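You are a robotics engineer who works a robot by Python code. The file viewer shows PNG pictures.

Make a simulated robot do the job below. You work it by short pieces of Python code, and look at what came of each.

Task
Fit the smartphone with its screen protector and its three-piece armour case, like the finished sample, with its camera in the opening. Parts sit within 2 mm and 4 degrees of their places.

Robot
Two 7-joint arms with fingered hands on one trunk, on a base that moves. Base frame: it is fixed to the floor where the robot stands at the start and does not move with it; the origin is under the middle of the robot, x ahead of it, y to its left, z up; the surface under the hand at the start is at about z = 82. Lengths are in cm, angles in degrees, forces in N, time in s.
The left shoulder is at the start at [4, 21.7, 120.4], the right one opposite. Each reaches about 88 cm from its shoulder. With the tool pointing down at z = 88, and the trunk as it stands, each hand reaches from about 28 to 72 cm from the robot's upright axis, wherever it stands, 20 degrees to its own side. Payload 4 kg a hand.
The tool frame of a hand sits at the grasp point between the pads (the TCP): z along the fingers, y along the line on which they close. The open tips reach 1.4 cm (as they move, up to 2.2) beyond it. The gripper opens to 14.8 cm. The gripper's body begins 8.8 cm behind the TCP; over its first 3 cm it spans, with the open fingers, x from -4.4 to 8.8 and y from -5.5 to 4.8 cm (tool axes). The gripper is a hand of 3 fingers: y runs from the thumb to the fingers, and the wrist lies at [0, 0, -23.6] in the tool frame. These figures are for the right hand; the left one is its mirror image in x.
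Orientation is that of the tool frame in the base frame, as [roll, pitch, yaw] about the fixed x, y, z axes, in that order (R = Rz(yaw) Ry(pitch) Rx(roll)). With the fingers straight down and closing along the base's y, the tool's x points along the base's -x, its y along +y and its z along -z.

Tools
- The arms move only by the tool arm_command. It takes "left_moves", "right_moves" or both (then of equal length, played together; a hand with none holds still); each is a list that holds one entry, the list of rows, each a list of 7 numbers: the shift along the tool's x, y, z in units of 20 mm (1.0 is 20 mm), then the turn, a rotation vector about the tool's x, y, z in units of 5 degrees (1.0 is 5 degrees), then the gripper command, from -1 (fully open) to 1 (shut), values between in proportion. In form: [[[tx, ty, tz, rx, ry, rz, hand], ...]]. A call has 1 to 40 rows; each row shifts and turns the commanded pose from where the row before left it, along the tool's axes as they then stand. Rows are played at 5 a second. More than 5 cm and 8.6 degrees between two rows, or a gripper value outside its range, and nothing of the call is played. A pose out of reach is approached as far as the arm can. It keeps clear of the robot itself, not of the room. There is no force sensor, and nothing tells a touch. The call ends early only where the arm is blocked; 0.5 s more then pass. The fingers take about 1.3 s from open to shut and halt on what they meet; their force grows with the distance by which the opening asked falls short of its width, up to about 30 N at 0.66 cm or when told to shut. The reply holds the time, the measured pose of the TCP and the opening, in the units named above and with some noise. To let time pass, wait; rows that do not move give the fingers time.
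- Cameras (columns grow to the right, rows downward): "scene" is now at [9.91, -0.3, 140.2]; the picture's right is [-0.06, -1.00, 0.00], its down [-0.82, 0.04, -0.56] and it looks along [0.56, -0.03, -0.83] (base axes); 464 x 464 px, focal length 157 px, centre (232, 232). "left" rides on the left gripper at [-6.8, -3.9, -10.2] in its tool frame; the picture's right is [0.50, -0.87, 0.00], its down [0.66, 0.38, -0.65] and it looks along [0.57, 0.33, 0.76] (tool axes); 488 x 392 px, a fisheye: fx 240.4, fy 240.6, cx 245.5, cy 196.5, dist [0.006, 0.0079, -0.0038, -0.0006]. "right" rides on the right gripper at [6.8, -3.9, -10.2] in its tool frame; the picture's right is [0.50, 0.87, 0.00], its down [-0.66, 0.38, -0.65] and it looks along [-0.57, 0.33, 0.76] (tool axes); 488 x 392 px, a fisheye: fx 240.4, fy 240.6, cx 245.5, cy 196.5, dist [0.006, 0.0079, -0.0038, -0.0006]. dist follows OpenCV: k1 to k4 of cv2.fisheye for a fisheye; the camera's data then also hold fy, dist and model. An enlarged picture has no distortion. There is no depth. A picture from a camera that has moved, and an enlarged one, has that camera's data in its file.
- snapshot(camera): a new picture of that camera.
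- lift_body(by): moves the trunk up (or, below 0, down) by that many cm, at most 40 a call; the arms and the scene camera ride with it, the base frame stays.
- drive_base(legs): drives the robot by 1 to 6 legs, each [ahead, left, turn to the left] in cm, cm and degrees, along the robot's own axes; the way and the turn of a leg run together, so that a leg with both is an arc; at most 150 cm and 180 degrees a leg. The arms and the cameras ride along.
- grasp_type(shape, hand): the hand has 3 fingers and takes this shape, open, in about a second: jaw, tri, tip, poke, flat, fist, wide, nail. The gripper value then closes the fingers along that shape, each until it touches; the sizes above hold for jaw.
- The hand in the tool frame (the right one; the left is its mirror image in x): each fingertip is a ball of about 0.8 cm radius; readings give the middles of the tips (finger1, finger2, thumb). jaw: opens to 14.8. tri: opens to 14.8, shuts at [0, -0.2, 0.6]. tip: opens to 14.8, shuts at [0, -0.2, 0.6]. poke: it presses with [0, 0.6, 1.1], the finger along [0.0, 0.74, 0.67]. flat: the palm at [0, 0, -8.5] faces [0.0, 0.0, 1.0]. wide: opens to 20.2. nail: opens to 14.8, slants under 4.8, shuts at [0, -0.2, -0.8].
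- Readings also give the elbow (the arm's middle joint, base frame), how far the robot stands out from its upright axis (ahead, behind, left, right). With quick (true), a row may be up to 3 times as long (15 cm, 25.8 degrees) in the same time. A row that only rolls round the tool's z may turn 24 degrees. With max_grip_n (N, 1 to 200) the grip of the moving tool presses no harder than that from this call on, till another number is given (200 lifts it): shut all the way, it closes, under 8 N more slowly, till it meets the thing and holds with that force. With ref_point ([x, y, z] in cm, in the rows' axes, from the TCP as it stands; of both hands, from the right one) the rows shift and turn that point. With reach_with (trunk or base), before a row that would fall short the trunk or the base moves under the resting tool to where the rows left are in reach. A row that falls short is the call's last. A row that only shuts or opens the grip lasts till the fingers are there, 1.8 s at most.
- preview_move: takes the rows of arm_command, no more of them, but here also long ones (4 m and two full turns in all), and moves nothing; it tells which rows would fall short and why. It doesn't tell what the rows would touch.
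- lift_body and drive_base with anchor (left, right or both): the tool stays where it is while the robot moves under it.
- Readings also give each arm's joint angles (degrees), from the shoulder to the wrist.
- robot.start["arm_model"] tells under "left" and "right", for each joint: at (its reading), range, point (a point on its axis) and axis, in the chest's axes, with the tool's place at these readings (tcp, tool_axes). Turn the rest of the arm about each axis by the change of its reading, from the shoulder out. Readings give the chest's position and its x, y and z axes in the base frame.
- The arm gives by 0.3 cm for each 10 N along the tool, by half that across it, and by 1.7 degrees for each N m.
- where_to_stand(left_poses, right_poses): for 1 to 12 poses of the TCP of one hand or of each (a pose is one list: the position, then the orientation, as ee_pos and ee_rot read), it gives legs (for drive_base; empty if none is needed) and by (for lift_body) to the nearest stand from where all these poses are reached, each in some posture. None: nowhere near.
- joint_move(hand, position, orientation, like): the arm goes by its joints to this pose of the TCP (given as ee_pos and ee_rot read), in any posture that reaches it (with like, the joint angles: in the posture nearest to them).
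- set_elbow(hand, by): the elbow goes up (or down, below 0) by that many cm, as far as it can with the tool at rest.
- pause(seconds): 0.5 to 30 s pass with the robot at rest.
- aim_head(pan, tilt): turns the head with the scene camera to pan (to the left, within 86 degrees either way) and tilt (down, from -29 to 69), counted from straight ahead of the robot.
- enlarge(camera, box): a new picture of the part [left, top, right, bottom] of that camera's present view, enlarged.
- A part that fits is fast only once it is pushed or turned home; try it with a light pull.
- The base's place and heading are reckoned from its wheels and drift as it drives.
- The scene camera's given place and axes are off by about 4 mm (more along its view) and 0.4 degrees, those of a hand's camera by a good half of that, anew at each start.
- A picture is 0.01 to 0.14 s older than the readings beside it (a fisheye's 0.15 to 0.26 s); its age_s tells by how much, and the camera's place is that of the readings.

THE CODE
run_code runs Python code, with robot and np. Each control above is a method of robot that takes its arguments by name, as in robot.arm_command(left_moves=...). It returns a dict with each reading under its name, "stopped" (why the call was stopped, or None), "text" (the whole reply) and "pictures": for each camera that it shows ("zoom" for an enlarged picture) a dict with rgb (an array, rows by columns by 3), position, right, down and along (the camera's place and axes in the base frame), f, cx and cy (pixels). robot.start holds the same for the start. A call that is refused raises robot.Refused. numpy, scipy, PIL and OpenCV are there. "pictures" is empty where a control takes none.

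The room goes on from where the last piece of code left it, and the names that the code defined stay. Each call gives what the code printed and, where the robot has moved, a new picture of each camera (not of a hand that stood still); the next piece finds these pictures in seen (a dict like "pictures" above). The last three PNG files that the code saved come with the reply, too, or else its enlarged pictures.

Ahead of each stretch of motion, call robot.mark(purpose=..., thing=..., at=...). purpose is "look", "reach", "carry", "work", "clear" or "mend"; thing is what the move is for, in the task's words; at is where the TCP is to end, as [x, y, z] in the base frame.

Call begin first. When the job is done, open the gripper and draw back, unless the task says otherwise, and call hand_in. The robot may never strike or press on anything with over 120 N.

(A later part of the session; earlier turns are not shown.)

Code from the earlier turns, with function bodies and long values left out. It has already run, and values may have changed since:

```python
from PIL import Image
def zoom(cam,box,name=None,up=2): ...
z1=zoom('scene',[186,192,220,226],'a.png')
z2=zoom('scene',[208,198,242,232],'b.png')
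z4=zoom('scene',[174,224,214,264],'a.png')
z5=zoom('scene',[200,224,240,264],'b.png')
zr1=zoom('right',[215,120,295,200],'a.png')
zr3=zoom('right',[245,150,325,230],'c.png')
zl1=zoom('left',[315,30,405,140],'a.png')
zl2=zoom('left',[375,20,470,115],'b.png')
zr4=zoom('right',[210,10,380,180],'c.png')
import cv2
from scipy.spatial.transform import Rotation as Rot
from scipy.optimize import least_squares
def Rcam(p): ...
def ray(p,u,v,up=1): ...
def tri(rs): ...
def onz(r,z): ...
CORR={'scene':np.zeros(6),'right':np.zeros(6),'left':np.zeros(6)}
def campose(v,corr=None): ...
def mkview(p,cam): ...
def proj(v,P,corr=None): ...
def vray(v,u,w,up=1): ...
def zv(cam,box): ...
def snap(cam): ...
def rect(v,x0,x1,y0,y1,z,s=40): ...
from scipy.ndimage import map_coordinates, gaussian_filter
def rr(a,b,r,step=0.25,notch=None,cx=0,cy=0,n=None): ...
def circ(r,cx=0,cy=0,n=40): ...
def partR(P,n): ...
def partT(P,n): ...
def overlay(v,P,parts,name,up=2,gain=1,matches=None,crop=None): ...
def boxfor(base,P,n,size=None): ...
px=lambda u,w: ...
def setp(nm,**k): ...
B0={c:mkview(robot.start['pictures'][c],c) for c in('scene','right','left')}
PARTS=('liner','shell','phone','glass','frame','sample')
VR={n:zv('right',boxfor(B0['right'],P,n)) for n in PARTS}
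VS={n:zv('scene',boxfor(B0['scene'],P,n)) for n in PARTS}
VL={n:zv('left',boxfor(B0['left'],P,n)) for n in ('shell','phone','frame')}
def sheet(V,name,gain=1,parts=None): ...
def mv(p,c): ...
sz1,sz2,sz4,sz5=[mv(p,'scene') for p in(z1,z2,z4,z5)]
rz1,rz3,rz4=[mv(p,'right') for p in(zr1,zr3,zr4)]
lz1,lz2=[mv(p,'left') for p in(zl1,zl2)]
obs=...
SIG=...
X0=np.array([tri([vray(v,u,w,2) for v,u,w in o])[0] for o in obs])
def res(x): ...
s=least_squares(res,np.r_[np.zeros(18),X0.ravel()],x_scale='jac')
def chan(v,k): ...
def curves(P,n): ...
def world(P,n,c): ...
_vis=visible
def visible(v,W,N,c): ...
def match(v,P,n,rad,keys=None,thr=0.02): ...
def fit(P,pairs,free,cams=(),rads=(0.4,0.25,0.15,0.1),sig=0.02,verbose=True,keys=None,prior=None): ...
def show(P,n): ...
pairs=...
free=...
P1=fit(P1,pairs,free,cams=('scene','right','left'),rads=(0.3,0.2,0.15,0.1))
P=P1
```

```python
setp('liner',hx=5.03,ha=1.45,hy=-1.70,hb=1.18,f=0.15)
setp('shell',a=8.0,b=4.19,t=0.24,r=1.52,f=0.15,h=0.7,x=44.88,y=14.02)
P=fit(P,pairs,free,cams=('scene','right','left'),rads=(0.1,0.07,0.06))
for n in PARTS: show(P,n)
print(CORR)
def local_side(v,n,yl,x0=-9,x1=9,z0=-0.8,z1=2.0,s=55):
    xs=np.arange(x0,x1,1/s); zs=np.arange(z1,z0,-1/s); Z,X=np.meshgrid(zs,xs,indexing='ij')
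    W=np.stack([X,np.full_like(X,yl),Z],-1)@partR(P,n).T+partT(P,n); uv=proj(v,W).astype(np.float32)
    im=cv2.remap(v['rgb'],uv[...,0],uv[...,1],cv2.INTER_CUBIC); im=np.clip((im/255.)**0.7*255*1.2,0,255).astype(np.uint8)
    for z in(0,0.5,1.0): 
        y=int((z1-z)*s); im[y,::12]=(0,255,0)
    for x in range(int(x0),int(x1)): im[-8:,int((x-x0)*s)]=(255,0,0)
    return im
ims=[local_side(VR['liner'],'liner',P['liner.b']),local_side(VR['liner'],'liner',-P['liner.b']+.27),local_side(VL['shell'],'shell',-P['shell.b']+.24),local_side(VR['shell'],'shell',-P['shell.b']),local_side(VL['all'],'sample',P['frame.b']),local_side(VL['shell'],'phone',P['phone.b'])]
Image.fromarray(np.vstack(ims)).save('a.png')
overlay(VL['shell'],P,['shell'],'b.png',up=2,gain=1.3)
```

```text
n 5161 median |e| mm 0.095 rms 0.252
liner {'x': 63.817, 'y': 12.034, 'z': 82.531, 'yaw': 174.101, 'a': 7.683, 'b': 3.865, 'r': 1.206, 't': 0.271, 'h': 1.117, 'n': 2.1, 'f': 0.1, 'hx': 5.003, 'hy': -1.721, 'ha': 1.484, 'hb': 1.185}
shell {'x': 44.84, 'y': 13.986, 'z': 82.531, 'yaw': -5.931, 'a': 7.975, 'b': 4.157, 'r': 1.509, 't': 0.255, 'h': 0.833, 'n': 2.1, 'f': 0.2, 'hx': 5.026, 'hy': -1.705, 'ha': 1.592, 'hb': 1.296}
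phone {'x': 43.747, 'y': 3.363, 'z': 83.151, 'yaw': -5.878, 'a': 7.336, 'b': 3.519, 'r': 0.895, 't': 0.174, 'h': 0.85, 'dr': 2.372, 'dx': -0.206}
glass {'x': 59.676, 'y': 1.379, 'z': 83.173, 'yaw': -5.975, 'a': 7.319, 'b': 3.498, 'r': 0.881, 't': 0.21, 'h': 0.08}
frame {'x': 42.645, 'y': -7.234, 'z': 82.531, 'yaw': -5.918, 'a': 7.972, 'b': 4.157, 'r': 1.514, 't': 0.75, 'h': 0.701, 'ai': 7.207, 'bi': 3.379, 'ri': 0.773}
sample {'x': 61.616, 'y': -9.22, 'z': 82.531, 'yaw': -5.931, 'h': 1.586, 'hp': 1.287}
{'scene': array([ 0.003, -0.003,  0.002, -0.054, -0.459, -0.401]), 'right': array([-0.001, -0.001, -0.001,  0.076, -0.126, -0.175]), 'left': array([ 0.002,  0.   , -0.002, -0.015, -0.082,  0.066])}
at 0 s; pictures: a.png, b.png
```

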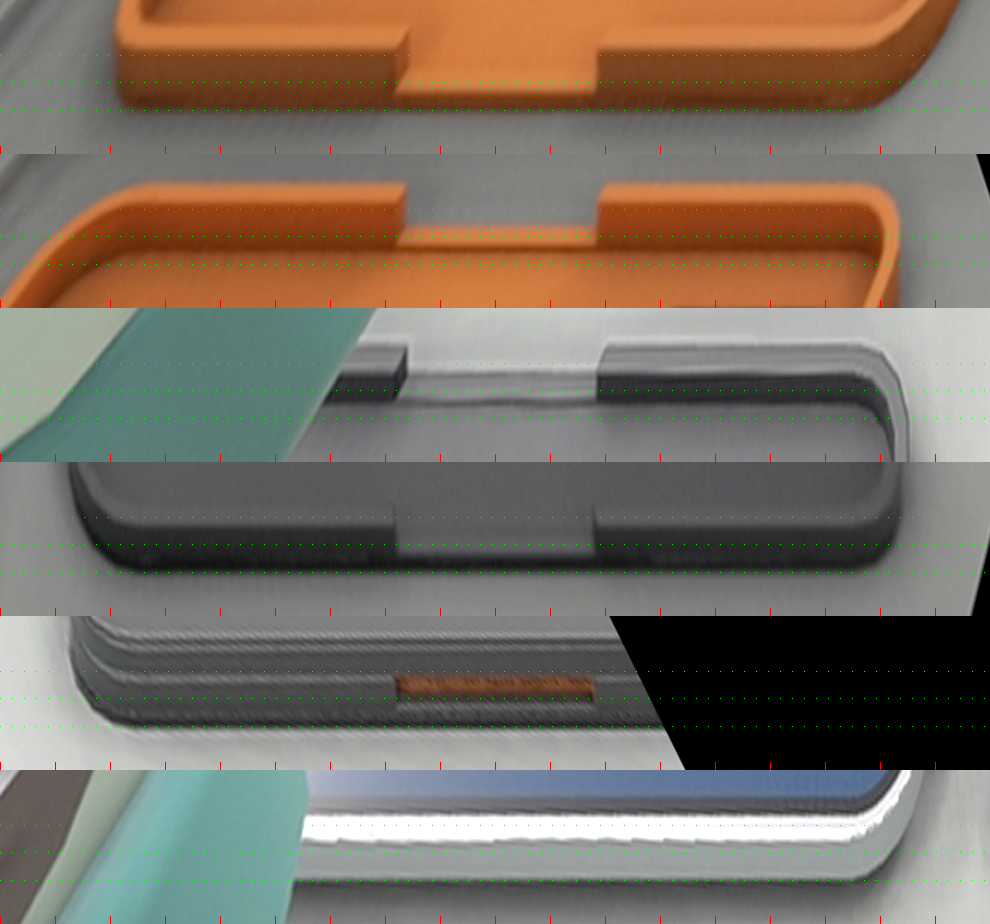

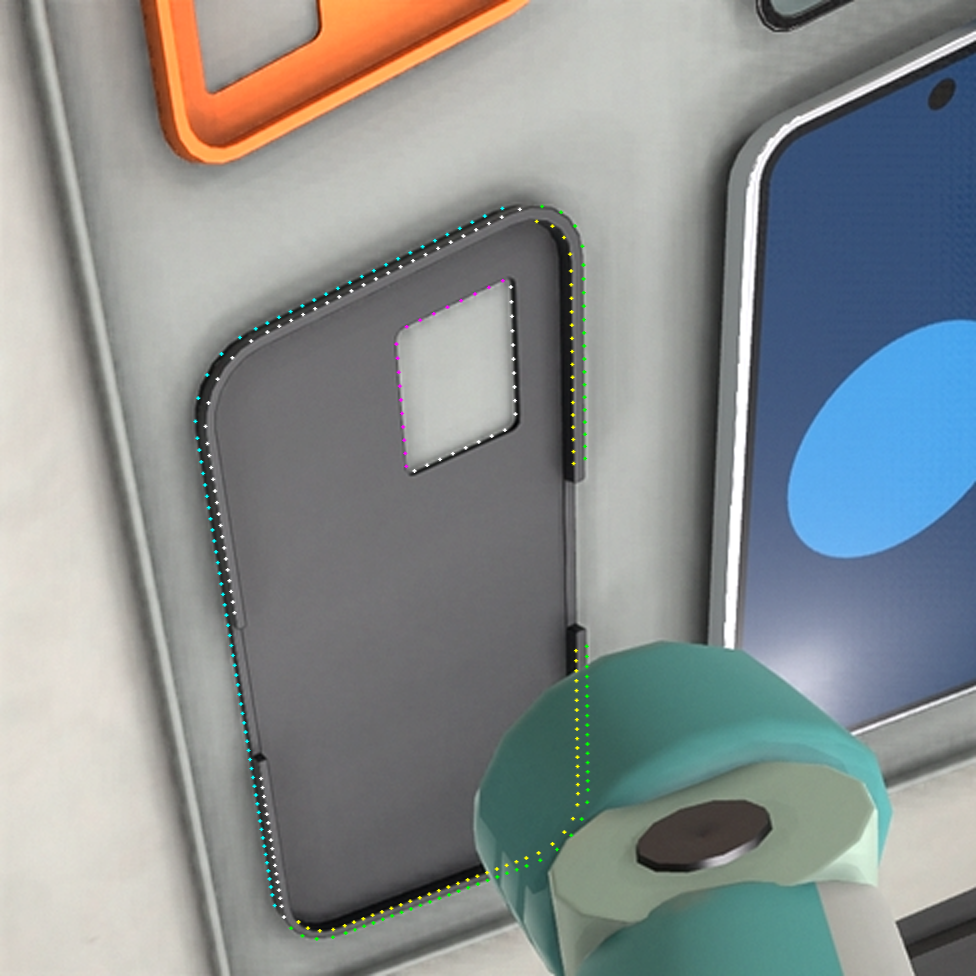

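```python
def T_(p,rpy): 
    T=np.eye(4); T[:3,:3]=Rot.from_euler('xyz',rpy,degrees=True).as_matrix(); T[:3,3]=p; return T
def Tm(r,h='left'): return T_(r[h+'_ee_pos'],r[h+'_ee_rot'])
def rpy(T): return Rot.from_matrix(T[:3,:3]).as_euler('xyz',degrees=True)
def Tpart(P,n):
    T=np.eye(4); T[:3,:3]=partR(P,n); T[:3,3]=partT(P,n); return T
def down(p,yaw): return T_(p,[180,0,yaw])
CMD={'left':Tm(robot.start,'left'),'right':Tm(robot.start,'right')}; GR={'left':-1.,'right':-1.}
def rows_from(T0,Ts,gs):
    rows=[];T=T0
    for Tn,g in zip(Ts,gs):
        D=np.linalg.inv(T)@Tn; rows.append([*(D[:3,3]/2),*(Rot.from_matrix(D[:3,:3]).as_rotvec(degrees=True)/5),g]); T=Tn
    return [[float(x) for x in r] for r in rows]
def interp(A,B,s):
    T=np.eye(4); T[:3,3]=A[:3,3]*(1-s)+B[:3,3]*s
    T[:3,:3]=A[:3,:3]@Rot.from_rotvec(s*Rot.from_matrix(A[:3,:3].T@B[:3,:3]).as_rotvec()).as_matrix(); return T
def ease(n,k=0.6):
    s=np.arange(1,n+1)/n; return (1-k)*s+k*(0.5-0.5*np.cos(np.pi*s))
def line(A,B,n,k=0.6): return [interp(A,B,s) for s in ease(n,k)]
LOG=[]
def play(h,Ts,gs=None,**kw):
    if gs is None: gs=GR[h]
    if np.isscalar(gs): gs=[gs]*len(Ts)
    r=robot.arm_command(**{h+'_moves':[rows_from(CMD[h],Ts,gs)]},**kw)
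    CMD[h]=Ts[-1]; GR[h]=gs[-1]; LOG.append((h,Ts[-1],gs[-1],{k:v for k,v in r.items() if k!='pictures'}))
    print('stopped',r['stopped'],'t',r['clock'],'| cmd',Ts[-1][:3,3],rpy(Ts[-1]),'| got',r[h+'_ee_pos'],r[h+'_ee_rot'],'open',r[h+'_opening'],r[h+'_fingertips'])
    return r
def sdf_rr(p,a,b,r):
    q=np.abs(p)-[a-r,b-r]; return np.linalg.norm(np.maximum(q,0))+min(max(q),0)-r
def tips_xy(c,r,ang): return [c+r*np.array([np.cos(ang+k),np.sin(ang+k)]) for k in(0,2*np.pi/3,-2*np.pi/3)]
# liner frame: hand at yaw 174 => tool x = liner x, tool y = -liner y ; thumb at liner +y ; shifted to the far end (liner -x)
for Rb in(0.8,0.9):
    def f(x):
        t=tips_xy(x[:2],x[2],x[3]); return [sdf_rr(t[0],7.683,3.865,1.206)-.8,sdf_rr(t[1],7.683,3.865,1.206)-Rb,sdf_rr(t[2],7.683,3.865,1.206)-Rb,t[0][0]+2.1]
    s=least_squares(f,[-2,-1.5,6.2,np.pi/2]); print(Rb,s.x[:3],np.degrees(s.x[3])-90,tips_xy(s.x[:2],s.x[2],s.x[3]))
# tray rim
def local_top(v,n,x0,x1,y0,y1,z,s=40):
    xs=np.arange(x1,x0,-1/s); ys=np.arange(y1,y0,-1/s); X,Y=np.meshgrid(xs,ys,indexing='ij')
    W=np.stack([X,Y,np.full_like(X,z)],-1)@partR(P,n).T+partT(P,n); uv=proj(v,W).astype(np.float32)
    im=cv2.remap(v['rgb'],uv[...,0],uv[...,1],cv2.INTER_CUBIC)
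    for x in range(int(np.ceil(x0)),int(x1)+1):
        for y in range(int(np.ceil(y0)),int(y1)+1): cv2.circle(im,(int((y1-y)*s),int((x1-x)*s)),1,(0,255,0) if x and y else (255,0,0),-1)
    return im
Image.fromarray(np.hstack([local_top(v,'liner',-11,11,-8,6,0,34) for v in (VS['liner'],VR['liner'])])).save('a.png')
A=CMD['left']; Bh=down([65.9,13.3,92],174.1)
print(robot.preview_move(left_moves=[rows_from(A,[Bh,down([65.9,13.3,84.3],174.1),down([65.9,13.3,88],174.1),down([54,13,88],-95.9),down([42.6,12.7,88],-5.9),down([42.6,12.7,84.5],-5.9)],[-.6]*6)])['text'])
```

```text
0.8 [-2.363 -1.403  6.074] -2.480447276853454 [array([-2.1  ,  4.665]), array([-7.75, -4.21]), array([ 2.761, -4.665])]
0.9 [-2.383 -1.458  6.13 ] -2.6437946578648166 [array([-2.1  ,  4.665]), array([-7.827, -4.275]), array([ 2.779, -4.765])]
every row is in reach
left fingertips at the last pose, as now bent (base frame): [[35.0, 9.4, 84.0], [49.1, 7.9, 84.0], [43.3, 20.9, 84.0]]
at 0 s; pictures: scene, a.png
```

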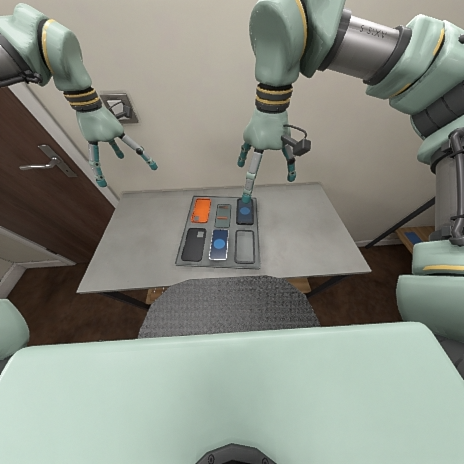

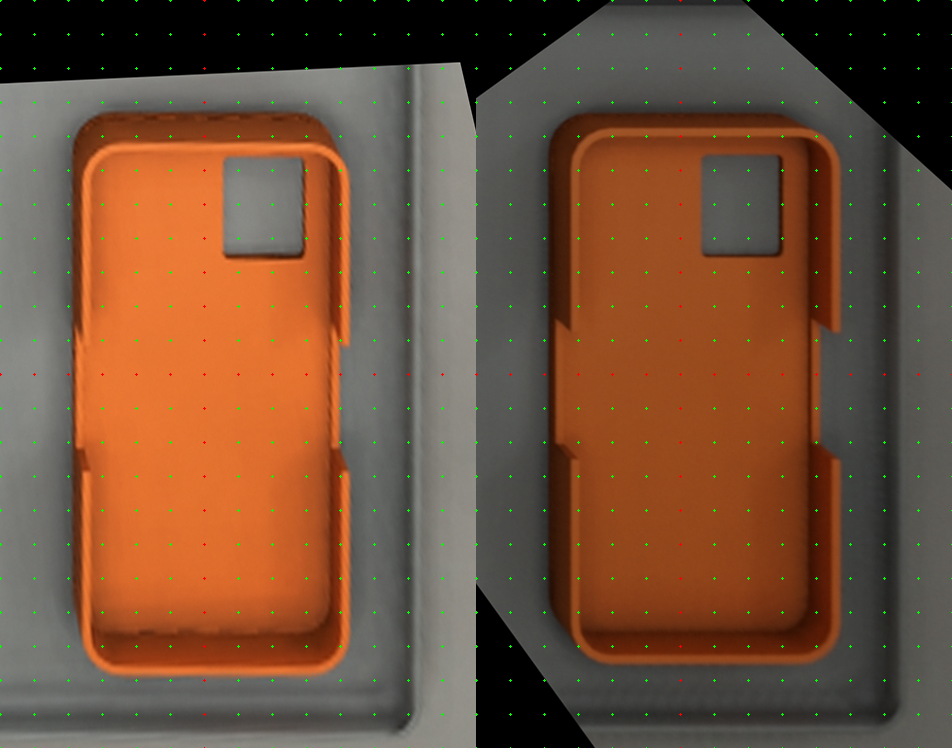

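```python
def grasp_pose(P,n,cx,cy,dyaw,ztcp):
    c=Tpart(P,n)@[cx,cy,0,1]; return down([c[0],c[1],ztcp],P[n+'.yaw']+dyaw)
H=grasp_pose(P,'liner',-2.38,-1.44,-2.6,92.5)
robot.mark(purpose='reach',thing='orange liner of the armour case',at=[float(x) for x in grasp_pose(P,'liner',-2.38,-1.44,-2.6,84.5)[:3,3]])
n=12
r=play('left',line(CMD['left'],H,n,0.8),list(np.minimum(np.linspace(-1,-0.45,n),-0.58)))
print(r['text'])
```

```text
stopped None t 3.9 | cmd [66.332 13.221 92.5  ] [180.      0.    171.501] | got [66.21, 13.21, 92.64] [-180.0, 0.2, 171.6] open 11.63 [[-5.66, 3.27, 0.52], [5.68, 3.3, 0.59], [0.03, -6.61, 0.64]]
clock: 3.9
left_ee_pos: [66.21, 13.21, 92.64]
left_ee_rot: [-180.0, 0.2, 171.6]
left_opening: 11.63
left_shape: jaw
left_fingertips: [[-5.66, 3.27, 0.52], [5.68, 3.3, 0.59], [0.03, -6.61, 0.64]]
left_joint angles: [92.2, 9.5, -108.4, 42.4, -103.8, 94.8, -95.9]
left_elbow: [40.53, 24.81, 120.81]
right_ee_pos: [44.48, -9.2, 115.07]
right_ee_rot: [180.0, -0.1, 179.8]
right_opening: 14.79
right_shape: jaw
right_fingertips: [[7.12, 4.1, 0.66], [-7.12, 4.1, 0.6], [-0.04, -8.22, 0.6]]
right_joint angles: [111.2, 26.6, -84.7, 102.4, -111.5, 124.2, 125.3]
right_elbow: [35.74, -35.29, 132.71]
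left joints allow a turn about the tool's z of: [70.0, -270.0]
trunk travel left (down, up): [-37.5, 13.1]
robot x, y, heading: [0.39, -0.19, -0.1]
stands out: [74.9, 27.6, 32.6, 41.5]
chest position: [0.57, 0.02, 120.37]
chest axes: [[1.0, 0.0, -0.0053], [0.0, 1.0, 0.0001], [0.0053, -0.0001, 1.0]]
head pan, tilt: [-3.2, 55.3]
at 4 s; pictures: scene, left
```

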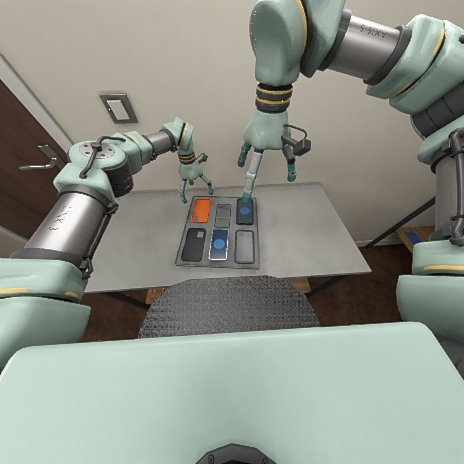

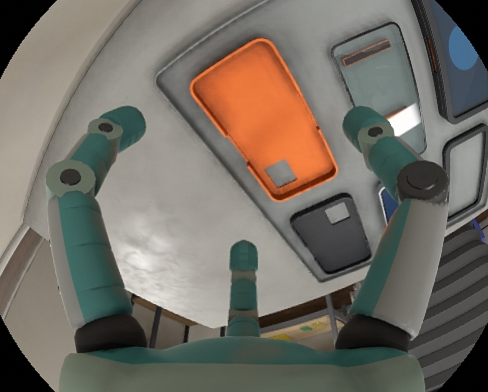

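```python
for i in range(6):
    r=robot.snapshot(camera='left'); p=r['pictures']['left']
    print(p['position'],p['along'],p['right'],{k:v for k,v in r.items() if k in('left_ee_pos','left_ee_rot','left_fingertips')})
print(r.keys()); print(r['text'])
print(seen['left']['position'],seen['left']['along'])
r=robot.snapshot(camera='right'); print(r['pictures']['right']['position'],r['pictures']['right']['along'])
print(robot.start['pictures']['right']['position'],robot.start['pictures']['right']['along'])
print(seen['scene']['position'],seen['scene']['along'])
za=zv('left',[180,30,350,200]); zb=zv('left',[320,15,440,135]); zc=zv('left',[200,225,290,315])
overlay(za,P,PARTS,'a.png'); overlay(zb,P,PARTS,'b.png'); overlay(zc,P,[],'c.png')
```

```text
[ 72.32   8.39 102.94] [-0.509  0.407 -0.758] [-0.623 -0.782 -0.001] {}
[ 72.32   8.39 102.94] [-0.509  0.407 -0.758] [-0.623 -0.782 -0.001] {}
[ 72.32   8.39 102.94] [-0.509  0.407 -0.758] [-0.623 -0.782 -0.001] {}
[ 72.32   8.39 102.94] [-0.509  0.407 -0.758] [-0.623 -0.782 -0.001] {}
[ 72.32   8.39 102.94] [-0.509  0.407 -0.758] [-0.623 -0.782 -0.001] {}
[ 72.32   8.39 102.94] [-0.509  0.407 -0.758] [-0.623 -0.782 -0.001] {}
dict_keys(['stopped', 'text', 'taken', 'pictures'])
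taken
[ 72.32   8.39 102.94] [-0.509  0.407 -0.758]
[ 37.52 -13.05 125.21] [ 0.564  0.326 -0.759]
[ 37.56 -12.99 125.22] [ 0.566  0.326 -0.758]
[  9.98  -0.41 140.2 ] [ 0.564 -0.031 -0.825]
at 4 s; pictures: a.png, b.png, c.png
```

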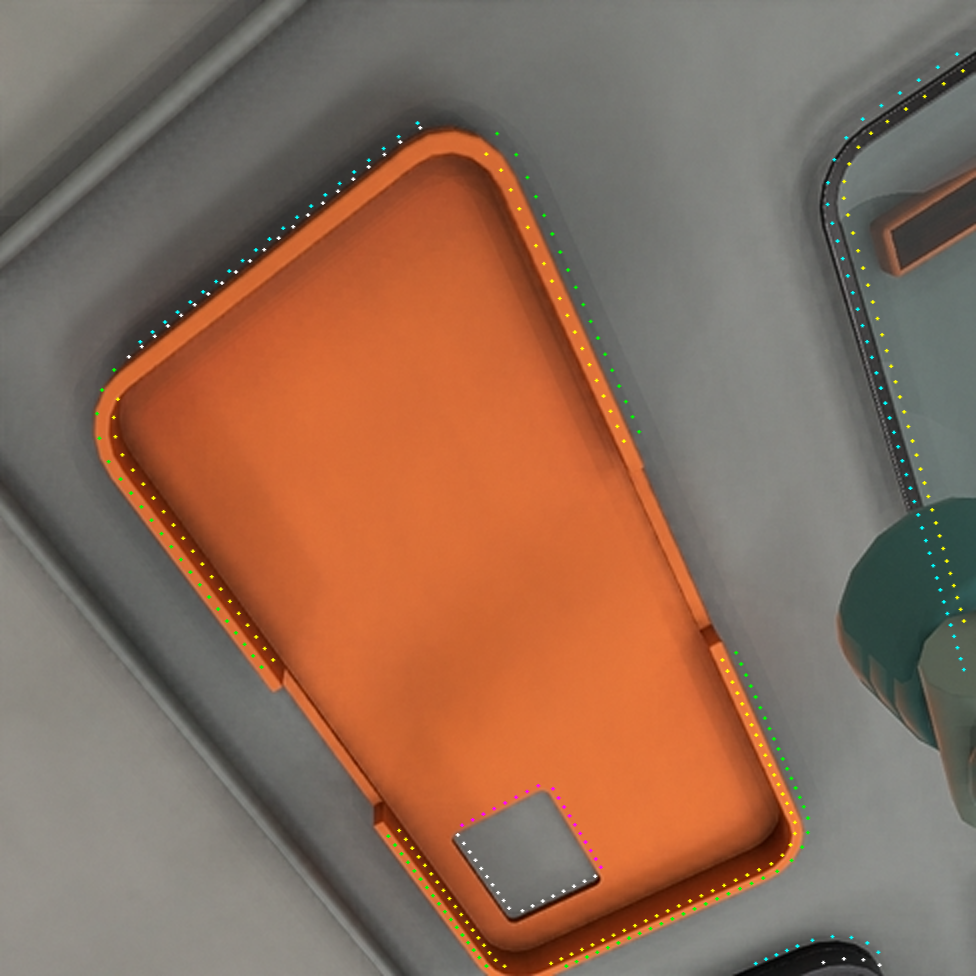

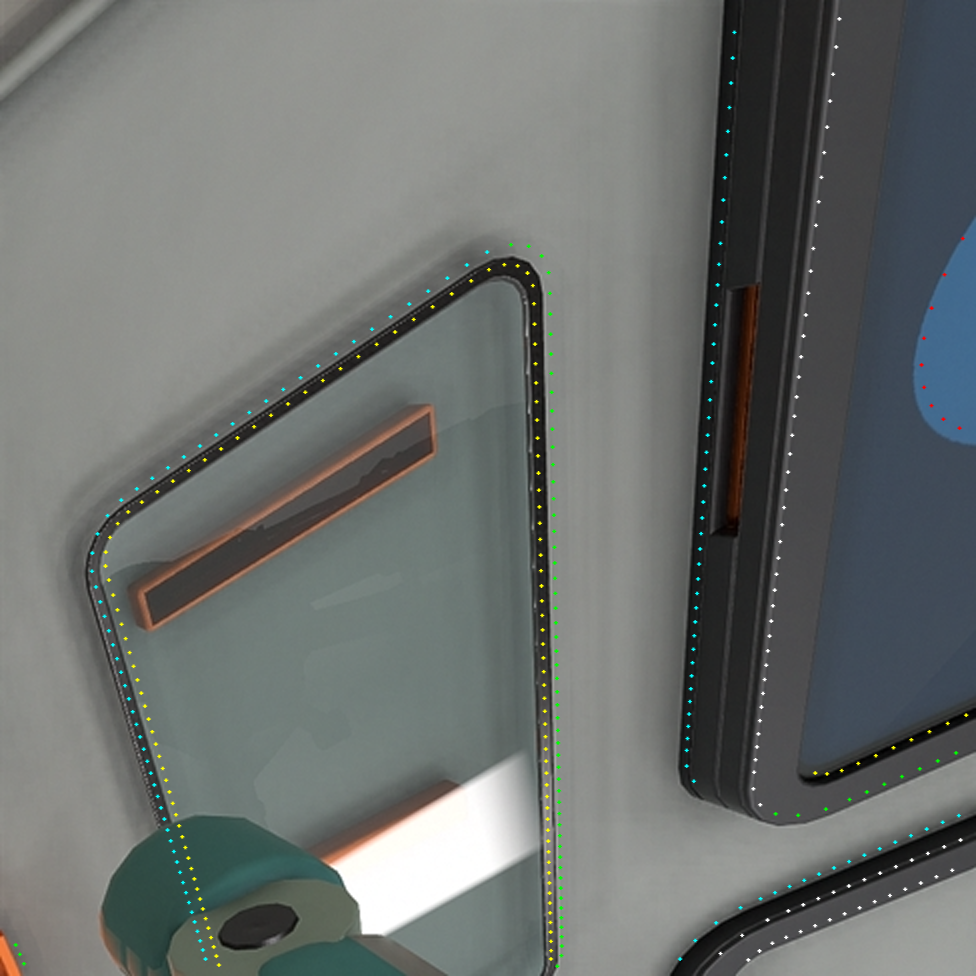

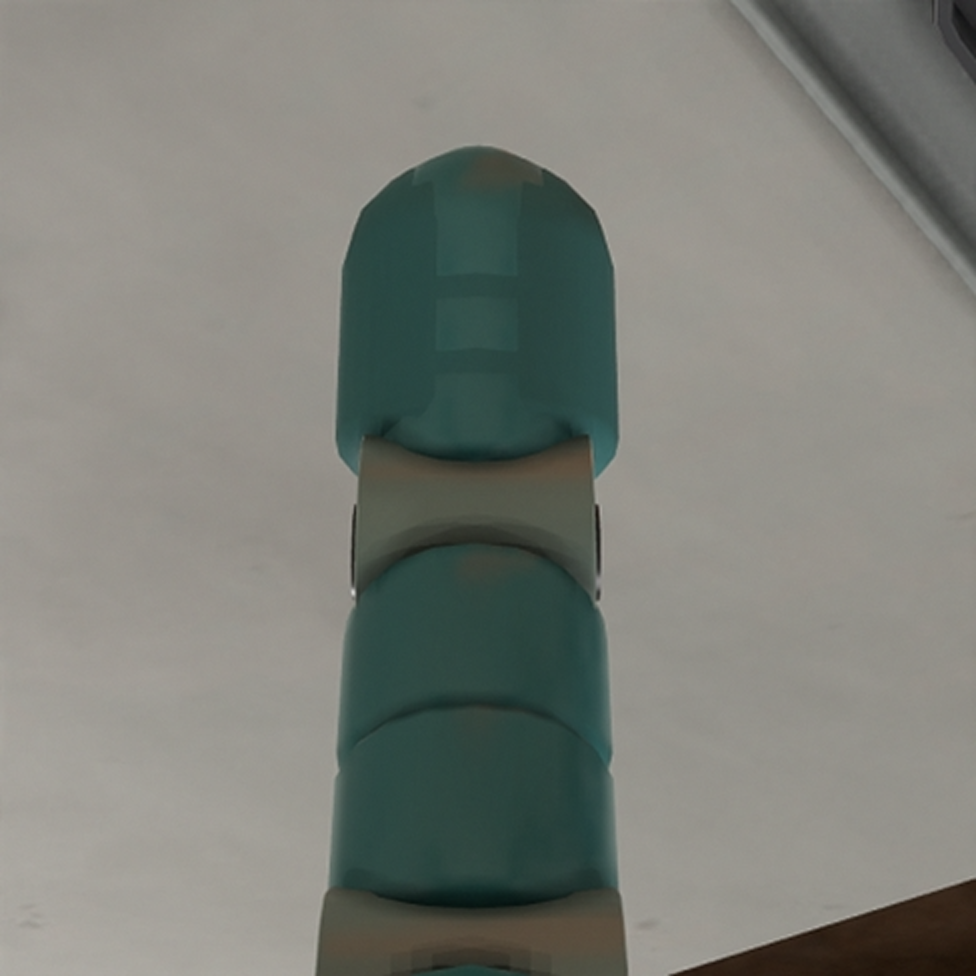

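```python
SH={}   # per-shot corrections, key (cam,shot)
SHOT=[1]
for V in(VR,VS,VL):
    for v in V.values(): v['shot']=0
for v in(za,zb,zc): v['shot']=1
def campose(v,corr=None):
    c=(CORR[v['cam']]+SH.get((v['cam'],v.get('shot')),0)) if corr is None else corr
    R=v['R']; return R@Rot.from_rotvec(c[:3]).as_matrix(), v['pos']+R@c[3:]
# nominal mount of the hand cameras, camera in tool frame
def mount(h):
    p=robot.start['pictures'][h]; s=1 if h=='right' else -1
    al=np.array([-s*6.8,3.9,9.1]); a=np.radians(30); el=np.arcsin(0.6535)
    al=np.array([-s*np.cos(a)*np.sin(el),np.sin(a)*np.sin(el),np.cos(el)]); ri=np.array([0.5,s*np.cos(a),0]); T=np.eye(4)
    T[:3,:3]=np.c_[ri,np.cross(al,ri),al]; T[:3,3]=[s*6.8,-3.9,-10.2]; return T
def Tcam(v,raw=False):
    R,o=(v['R'],v['pos']) if raw else campose(v); T=np.eye(4);T[:3,:3]=R;T[:3,3]=o; return T
for h,v,rr_ in(('left',B0['left'],robot.start),('right',B0['right'],robot.start),('left',za,LOG[-1][3])):
    D=np.linalg.inv(Tm(rr_,h))@Tcam(v,True); print(D[:3,3],Rot.from_matrix(mount(h)[:3,:3].T@D[:3,:3]).as_rotvec(degrees=True))
def fingers(T,tips):
    occ=[]
    for t in tips:
        t=np.array(t); r=np.hypot(t[0],t[1]); e=t[:2]/r
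        pts=[t,np.r_[e*(r+0.4),-1.3],np.r_[e*(0.55*r+3.3),-4.2],np.r_[e*3.8,-8.8]]
        W=[T[:3,:3]@p+T[:3,3] for p in pts]
        occ+=[(W[0],W[1],1.15),(W[1],W[2],1.3),(W[2],W[3],1.5)]
    occ.append((T[:3,:3]@[0,0,-13]+T[:3,3],T[:3,:3]@[0,0,-24]+T[:3,3],4.6))
    return occ
def shot(cam,boxes,r=None):
    r=r or LOG[-1][3]; out=[]
    for b in boxes:
        v=zv(cam,b) if b is not None else snap(cam); v['shot']=len(LOG)
        v['occ']=fingers(Tm(r,'left'),r['left_fingertips'])+fingers(Tm(r,'right'),r['right_fingertips']); out.append(v)
    return out
def fit(P,pairs,free,cams=(),shots=(),rads=(0.4,0.25,0.15,0.1),sig=0.02,verbose=True,keys=None,prior=None,shotsig=(0.07,0.06)):
    P=dict(P); nf=len(free); nc=len(cams); SS=np.r_[[np.radians(shotsig[0])]*3,[shotsig[1]]*3]
    for rad in rads:
        M=[m for v,n in pairs for m in match(v,P,n,rad,keys.get(n) if keys else None)]
        memo={}
        def res(x,split=False):
            Q=dict(P); Q.update(zip(free,x)); C=dict(CORR); S=dict(SH)
            if 'tray' in free:
                for n in Q.get('ontray',()): Q[n+'.z']=Q['tray']
            for i,c in enumerate(cams): C[c]=x[nf+6*i:nf+6*i+6]
            for i,c in enumerate(shots): S[c]=x[nf+6*nc+6*i:nf+6*nc+6*i+6]
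            cache={}; r=[]; sg={}
            for j,(v,n,k,idx,tg,nn,sc) in enumerate(M):
                if n not in sg: sg[n]=tuple(val for kk,val in Q.items() if kk.startswith(n+'.') or (n=='sample' and kk[:5] in('frame','phone')))
                cc=C[v['cam']]+S.get((v['cam'],v.get('shot')),0); key=(j,sg[n],cc.tobytes())
                if key not in memo:
                    if n not in cache: cache[n]={kk:world(Q,n,c)[0] for kk,c in curves(Q,n).items()}
                    memo[key]=((proj(v,cache[n][k][idx],cc)-tg)*nn).sum(1)/sc
                r.append(memo[key])
            if split: return r,Q,C,S
            e=np.concatenate(r); e=np.sign(e)*np.sqrt(np.log1p((e/(rad/3))**2))*(rad/3)/sig*0.3
            return np.concatenate([e]+[C[c]/SIG[c] for c in cams]+[S[c]/SS for c in shots]+[np.array([(Q[k]-m)/s for k,(m,s) in (prior or {}).items()])]+[(x[:nf]-[P[k] for k in free])*0.3])
        x0=np.concatenate([[P[k] for k in free]]+[CORR[c] for c in cams]+[SH.get(c,np.zeros(6)) for c in shots])
        s=least_squares(res,x0,x_scale='jac',max_nfev=12); r,P,C,S=res(s.x,True); CORR.update(C); SH.update(S)
    if verbose:
        e=np.concatenate(r); print('n',len(e),'median |e| mm',round(np.median(np.abs(e))*10,3),'rms',round(e.std()*10,3))
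    global LASTJ; LASTJ=(s.jac,M,r)
    return P
L1=shot('left',[[180,30,280,130],[240,105,345,210],[285,185,380,285],[320,15,440,135],[375,40,487,152],[390,110,487,230]])
pairs1=[(L1[0],'liner'),(L1[1],'liner'),(L1[2],'shell'),(L1[3],'glass'),(L1[4],'glass'),(L1[3],'sample'),(L1[4],'sample'),(L1[5],'frame')]
fit(P,pairs1,[],shots=[('left',1)],rads=(0.3,0.2,0.1),shotsig=(1,1)); print(SH)
import time;t0=time.time()
ALL=pairs+pairs1
P=fit(P,ALL,free,cams=('scene','right','left'),shots=[('left',0),('left',1)],rads=(0.1,0.06,0.05))
print(time.time()-t0)
for n in PARTS: show(P,n)
print(CORR,SH)
ims=[overlay(v,P,PARTS,None,up=1) for v in L1]
Image.fromarray(np.vstack([np.hstack(ims[:3]),np.hstack(ims[3:])])).save('a.png')
sv=shot('scene',[[165,150,225,210]])[0]; overlay(sv,P,[],'b.png')
fv=shot('left',[[50,85,170,205],[335,90,455,210]]); Image.fromarray(np.hstack([v['rgb'] for v in fv])).save('c.png')
```

```text
[ -6.762  -3.8   -10.212] [ 0.055 -0.04   0.021]
[  6.704  -3.853 -10.208] [-0.019  0.045 -0.075]
[ -6.784  -3.876 -10.276] [-0.068 -0.065  0.155]
n 1461 median |e| mm 0.116 rms 0.328
{('left', 1): array([ 0.002, -0.001, -0.002,  0.109, -0.092, -0.052])}
n 6565 median |e| mm 0.099 rms 0.254
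17.84737992286682
liner {'x': 63.806, 'y': 12.049, 'z': 82.591, 'yaw': 174.116, 'a': 7.651, 'b': 3.85, 'r': 1.199, 't': 0.259, 'h': 1.129, 'n': 2.1, 'f': 0.16, 'hx': 4.996, 'hy': -1.709, 'ha': 1.493, 'hb': 1.194}
shell {'x': 44.899, 'y': 13.993, 'z': 82.591, 'yaw': -5.916, 'a': 7.945, 'b': 4.142, 'r': 1.502, 't': 0.243, 'h': 0.839, 'n': 2.1, 'f': 0.216, 'hx': 5.009, 'hy': -1.697, 'ha': 1.588, 'hb': 1.297}
phone {'x': 43.81, 'y': 3.4, 'z': 83.228, 'yaw': -5.855, 'a': 7.309, 'b': 3.507, 'r': 0.892, 't': 0.173, 'h': 0.85, 'dr': 2.361, 'dx': -0.205}
glass {'x': 59.677, 'y': 1.426, 'z': 83.267, 'yaw': -5.972, 'a': 7.293, 'b': 3.49, 'r': 0.878, 't': 0.213, 'h': 0.071}
frame {'x': 42.713, 'y': -7.164, 'z': 82.591, 'yaw': -5.942, 'a': 7.934, 'b': 4.146, 'r': 1.507, 't': 0.75, 'h': 0.728, 'ai': 7.176, 'bi': 3.363, 'ri': 0.748}
sample {'x': 61.616, 'y': -9.132, 'z': 82.591, 'yaw': -5.915, 'h': 1.621, 'hp': 1.312}
{'scene': array([ 0.003, -0.003,  0.001, -0.11 , -0.584, -0.222]), 'right': array([-0.001, -0.001, -0.001,  0.108, -0.07 , -0.039]), 'left': array([ 0.003, -0.   , -0.003,  0.053, -0.099,  0.079])} {('left', 1): array([ 0.001, -0.   , -0.001,  0.036, -0.021, -0.038]), ('left', 0): array([-0.   ,  0.   ,  0.   , -0.029,  0.009,  0.041])}
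at 4 s; pictures: a.png, b.png, c.png
```

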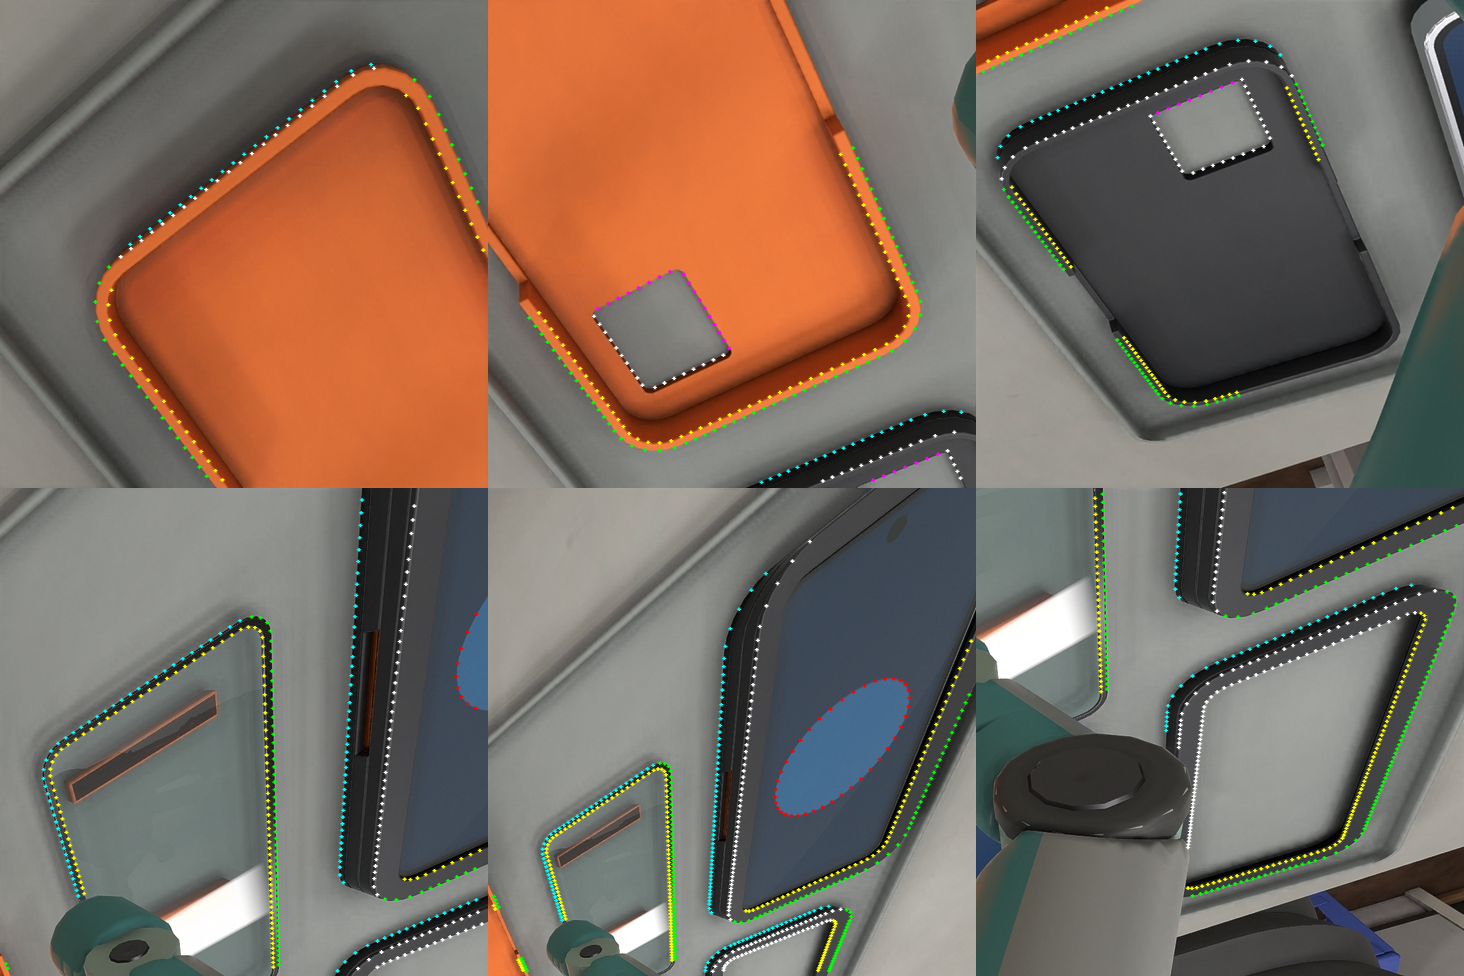

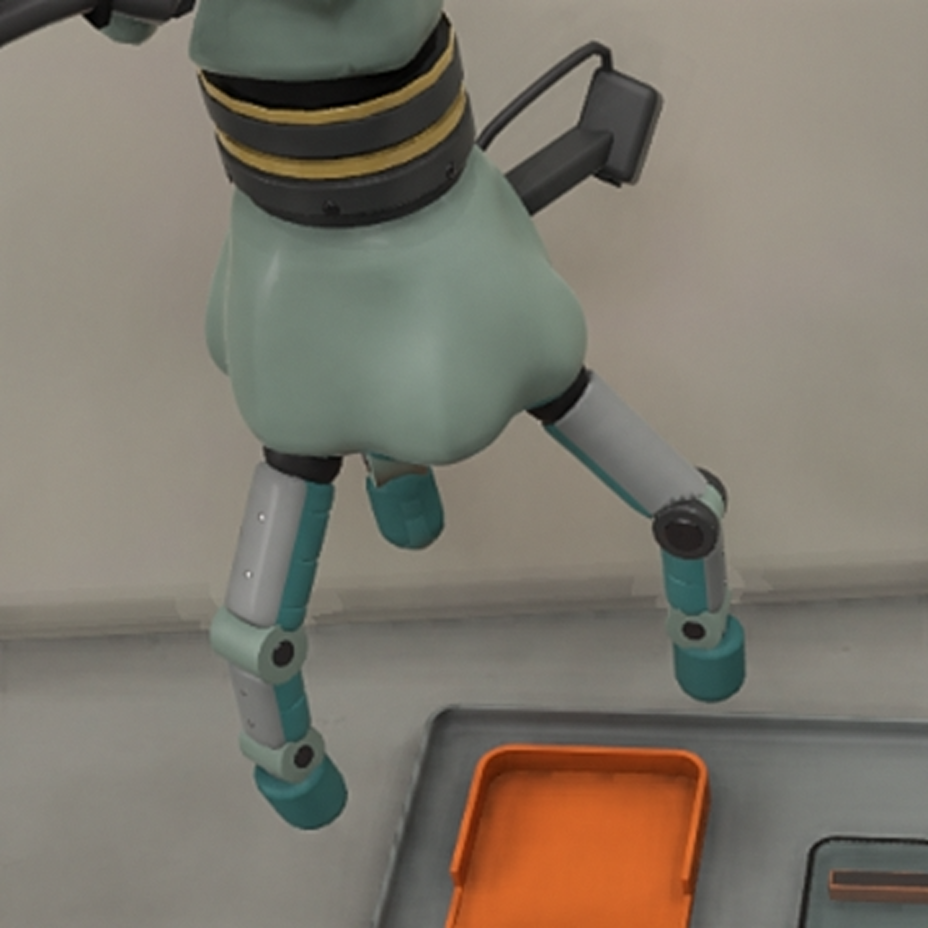

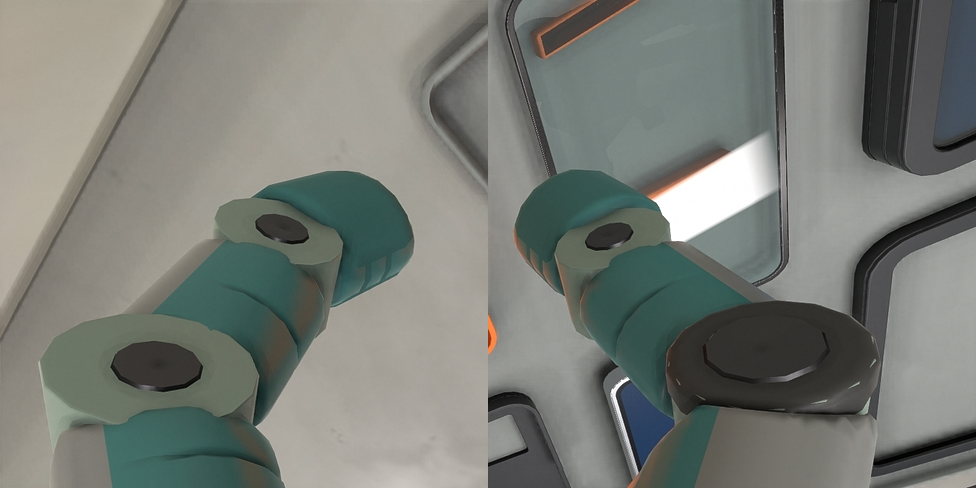

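```python
def Cmat(c):
    T=np.eye(4); T[:3,:3]=Rot.from_rotvec(c[:3]).as_matrix(); T[:3,3]=c[3:]; return T
def Ttool(v): return Tcam(v)@np.linalg.inv(mount(v['cam'])@Cmat(CORR[v['cam']]))
def ballov(v,T,tips,up=2,rad=0.8,im=None):
    if im is None: im=cv2.resize(np.clip((v['rgb']/255.)**0.8*255,0,255).astype(np.uint8),None,fx=up,fy=up,interpolation=cv2.INTER_CUBIC)
    o=campose(v)[1]
    for t in tips:
        c=T[:3,:3]@np.array(t)+T[:3,3]; d=c-o; d/=np.linalg.norm(d); e1=np.cross(d,[0,0,1]);e1/=np.linalg.norm(e1); e2=np.cross(d,e1)
        a=np.linspace(0,2*np.pi,48)[:,None]
        for u in (proj(v,np.vstack([c+rad*(np.cos(a)*e1+np.sin(a)*e2),c]))+.5)*up-.5:
            if np.abs(u).max()<5000: cv2.circle(im,(int(u[0]*16),int(u[1]*16)),20,(255,0,0),-1,cv2.LINE_AA,4)
    return im
def fixtips(t): return t
tips=LOG[-1][3]['left_fingertips']; TT=Ttool(L1[0]); print(TT[:3,3],rpy(TT))
tv=shot('left',[[90,85,170,165],[325,85,405,165],[205,215,285,295]])
Image.fromarray(np.hstack([ballov(v,TT,tips,up=1) for v in tv])).save('a.png')
# scene and right views of the same tips
Sv=shot('scene',[[175,190,225,240],[175,165,220,210]]); 
fit(P,[(Sv[0],'liner'),(Sv[0],'glass'),(Sv[0],'shell'),(Sv[0],'phone')],[],shots=[('scene',1)],rads=(0.2,0.1),shotsig=(0.07,0.06)); print(SH)
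Image.fromarray(ballov(Sv[1],TT,tips)).save('b.png')
rb=snap('right'); rb['shot']=1; uv=proj(rb,TT[:3,3]); print(uv)
Rv=shot('right',[[uv[0]-45,uv[1]-45,uv[0]+45,uv[1]+45],boxfor(rb,P,'liner'),boxfor(rb,P,'phone'),boxfor(rb,P,'frame')])
fit(P,[(Rv[1],'liner'),(Rv[2],'phone'),(Rv[3],'frame')],[],shots=[('right',1)],rads=(0.2,0.1)); print(SH)
Image.fromarray(ballov(Rv[0],TT,tips)).save('c.png')
```

```text
[66.217 13.2   92.734] [179.991   0.183 171.456]
n 707 median |e| mm 0.121 rms 0.158
{('left', 1): array([ 0.001, -0.   , -0.001,  0.036, -0.021, -0.038]), ('left', 0): array([-0.   ,  0.   ,  0.   , -0.029,  0.009,  0.041]), ('scene', 1): array([-0.   ,  0.   ,  0.   ,  0.004, -0.01 , -0.004])}
[285.315 233.269]
n 972 median |e| mm 0.105 rms 0.236
{('left', 1): array([ 0.001, -0.   , -0.001,  0.036, -0.021, -0.038]), ('left', 0): array([-0.   ,  0.   ,  0.   , -0.029,  0.009,  0.041]), ('scene', 1): array([-0.   ,  0.   ,  0.   ,  0.004, -0.01 , -0.004]), ('right', 1): array([-0.   , -0.001,  0.   , -0.095,  0.051,  0.015])}
at 4 s; pictures: a.png, b.png, c.png
```

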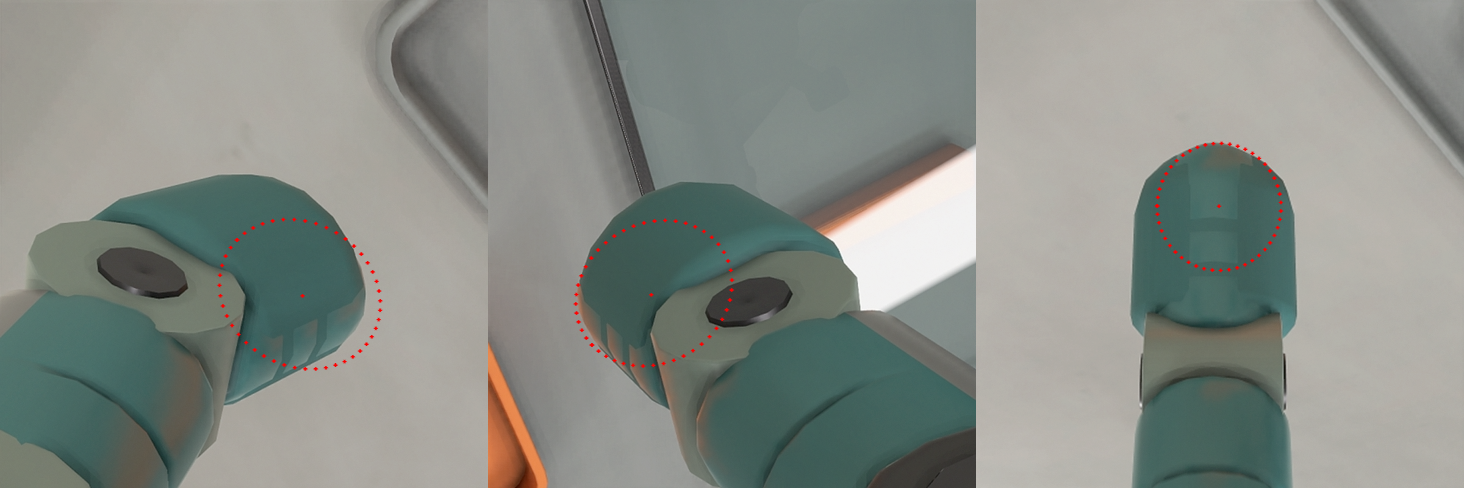

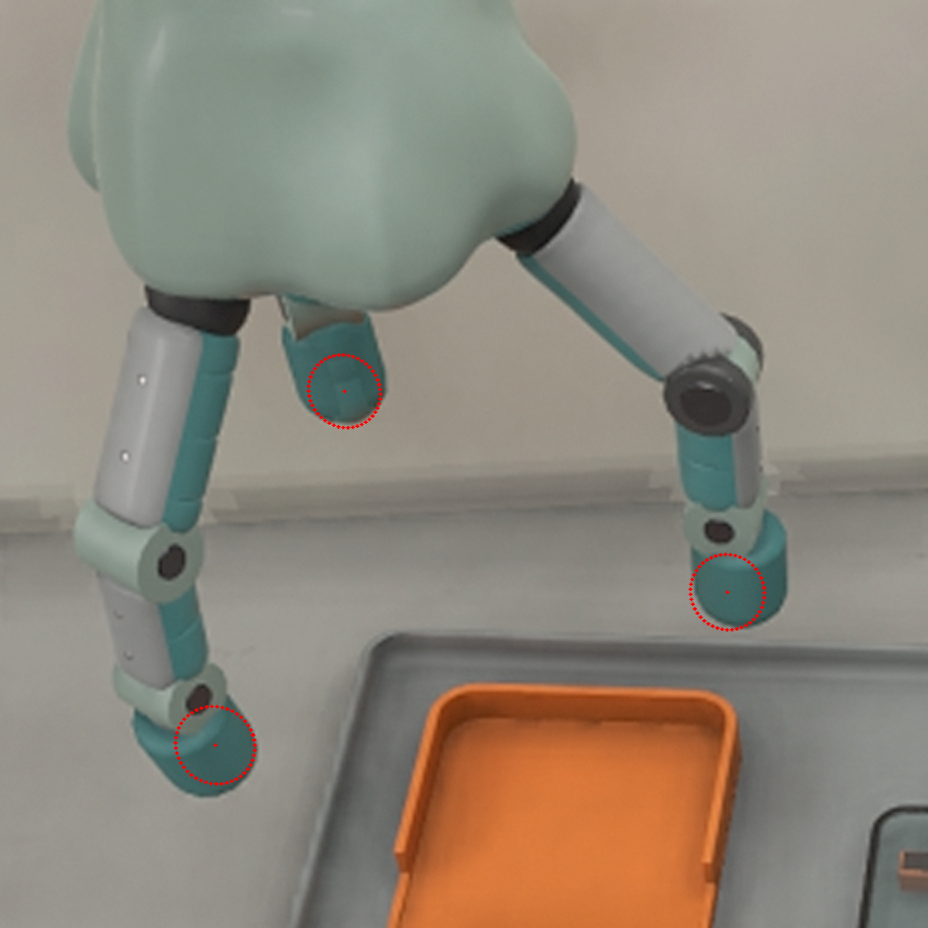

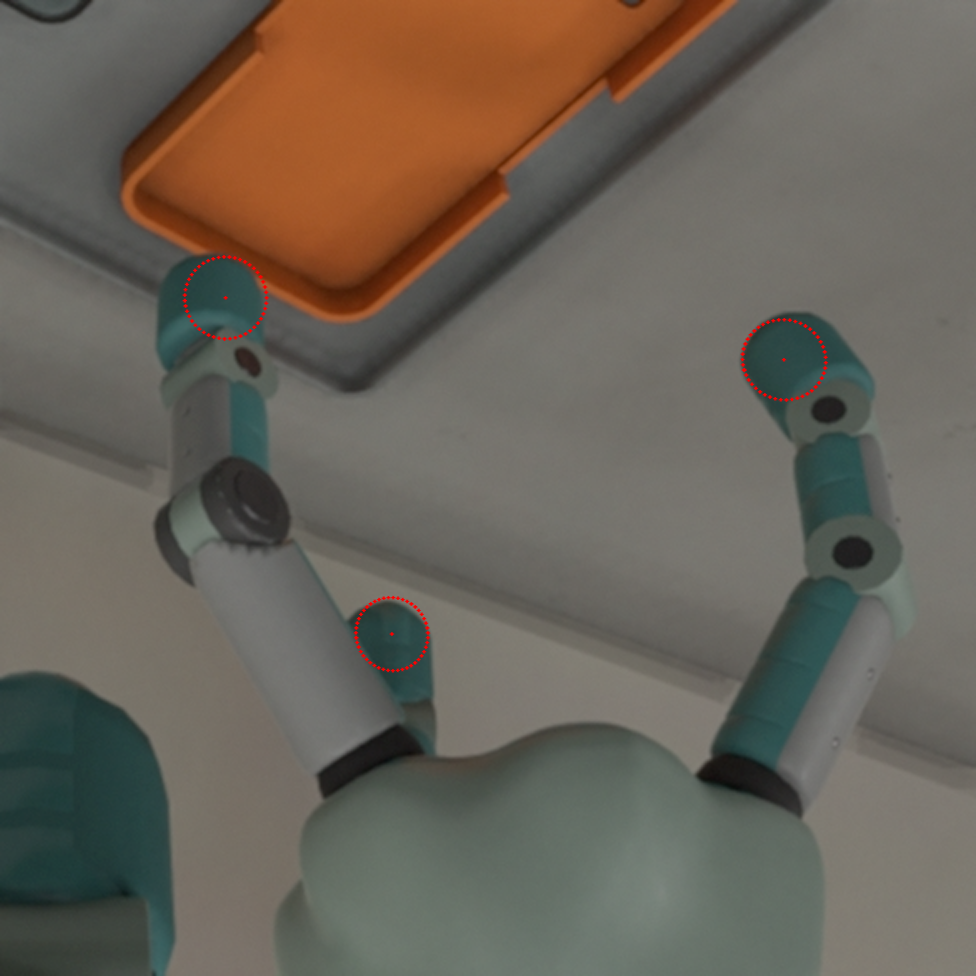

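```python
CORR['left'][3]+=0.05
for k in(0,1): SH[('left',k)][3]-=0.05
TT=Ttool(L1[0])
def toward(h,actual,target): return CMD[h]@np.linalg.inv(actual)@target
G=grasp_pose(P,'liner',-2.38,-1.42,-2.6,85.5)
r=play('left',line(CMD['left'],toward('left',TT,G),6,0.9))
def tiles(cam,n,size=None,P_=None,k=3):
    """boxes along the part's long axis"""
    P_=P_ or P; b=snap(cam); b['shot']=len(LOG); a,w=(P_[n+'.a'],P_[n+'.b']) if n!='sample' else (P_['frame.a'],P_['frame.b']); T=Tpart(P_,n); out=[]
    H,W=b['rgb'].shape[:2]; e=np.linspace(-a-.6,a+.6,k+1)
    for i in range(k):
        uv=proj(b,np.array([(T@[x,y,z,1])[:3] for x in e[i:i+2] for y in(-w-.6,w+.6) for z in(0,1.2)])); lo=np.clip(uv.min(0),0,[W,H]);hi=np.clip(uv.max(0),0,[W,H])
        if min(hi-lo)<15: continue
        s=size or min(max(max(hi-lo),60),260); m=np.clip((lo+hi)/2,s/2,[W-s/2,H-s/2]); out.append([m[0]-s/2,m[1]-s/2,m[0]+s/2,m[1]+s/2])
    return out
def grid(vs,name,P_=None,parts=PARTS,T=None,tips=None,nc=3):
    ims=[overlay(v,P_ or P,parts,None,up=1) for v in vs]
    if T is not None: ims=[ballov(v,T,tips,up=1,im=im) for v,im in zip(vs,ims)]
    ims=[cv2.copyMakeBorder(i,0,488-i.shape[0],0,488-i.shape[1],cv2.BORDER_CONSTANT) for i in ims]
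    while len(ims)%nc: ims.append(ims[0]*0)
    Image.fromarray(np.vstack([np.hstack(ims[i:i+nc]) for i in range(0,len(ims),nc)])).save(name)
L2=shot('left',tiles('left','liner')+tiles('left','shell',k=1)+tiles('left','glass',k=2))
pairs2=[(v,'liner') for v in L2[:3]]+[(L2[3],'shell')]+[(v,'glass') for v in L2[4:]]
fit(P,pairs2,[],shots=[('left',2)],rads=(0.3,0.15,0.07,0.05),shotsig=(.3,.3)); print(SH[('left',2)])
TT=Ttool(L2[0]); print(TT[:3,3],rpy(TT),'goal',G[:3,3],rpy(G))
print([(np.linalg.inv(Tpart(P,'liner'))@TT@[*t,1])[:3] for t in r['left_fingertips']])
grid(L2,'a.png',T=TT,tips=r['left_fingertips'])
```

```text
stopped None t 5.6 | cmd [66.38  13.202 85.266] [-179.991   -0.183  171.561] | got [66.24, 13.24, 85.3] [-179.9, -0.1, 171.6] open 11.63 [[-5.66, 3.27, 0.52], [5.68, 3.3, 0.59], [0.03, -6.61, 0.64]]
n 729 median |e| mm 0.077 rms 0.258
[ 0.002 -0.    -0.    -0.175  0.132 -0.212]
[66.275 13.239 85.684] [-179.919   -0.111  171.551] goal [66.319 13.217 85.5  ] [180.      0.    171.516]
[array([-8.134, -4.45 ,  2.557]), array([ 3.194, -4.987,  2.509]), array([-2.007,  5.166,  2.462])]
at 6 s; pictures: scene, left, a.png
```

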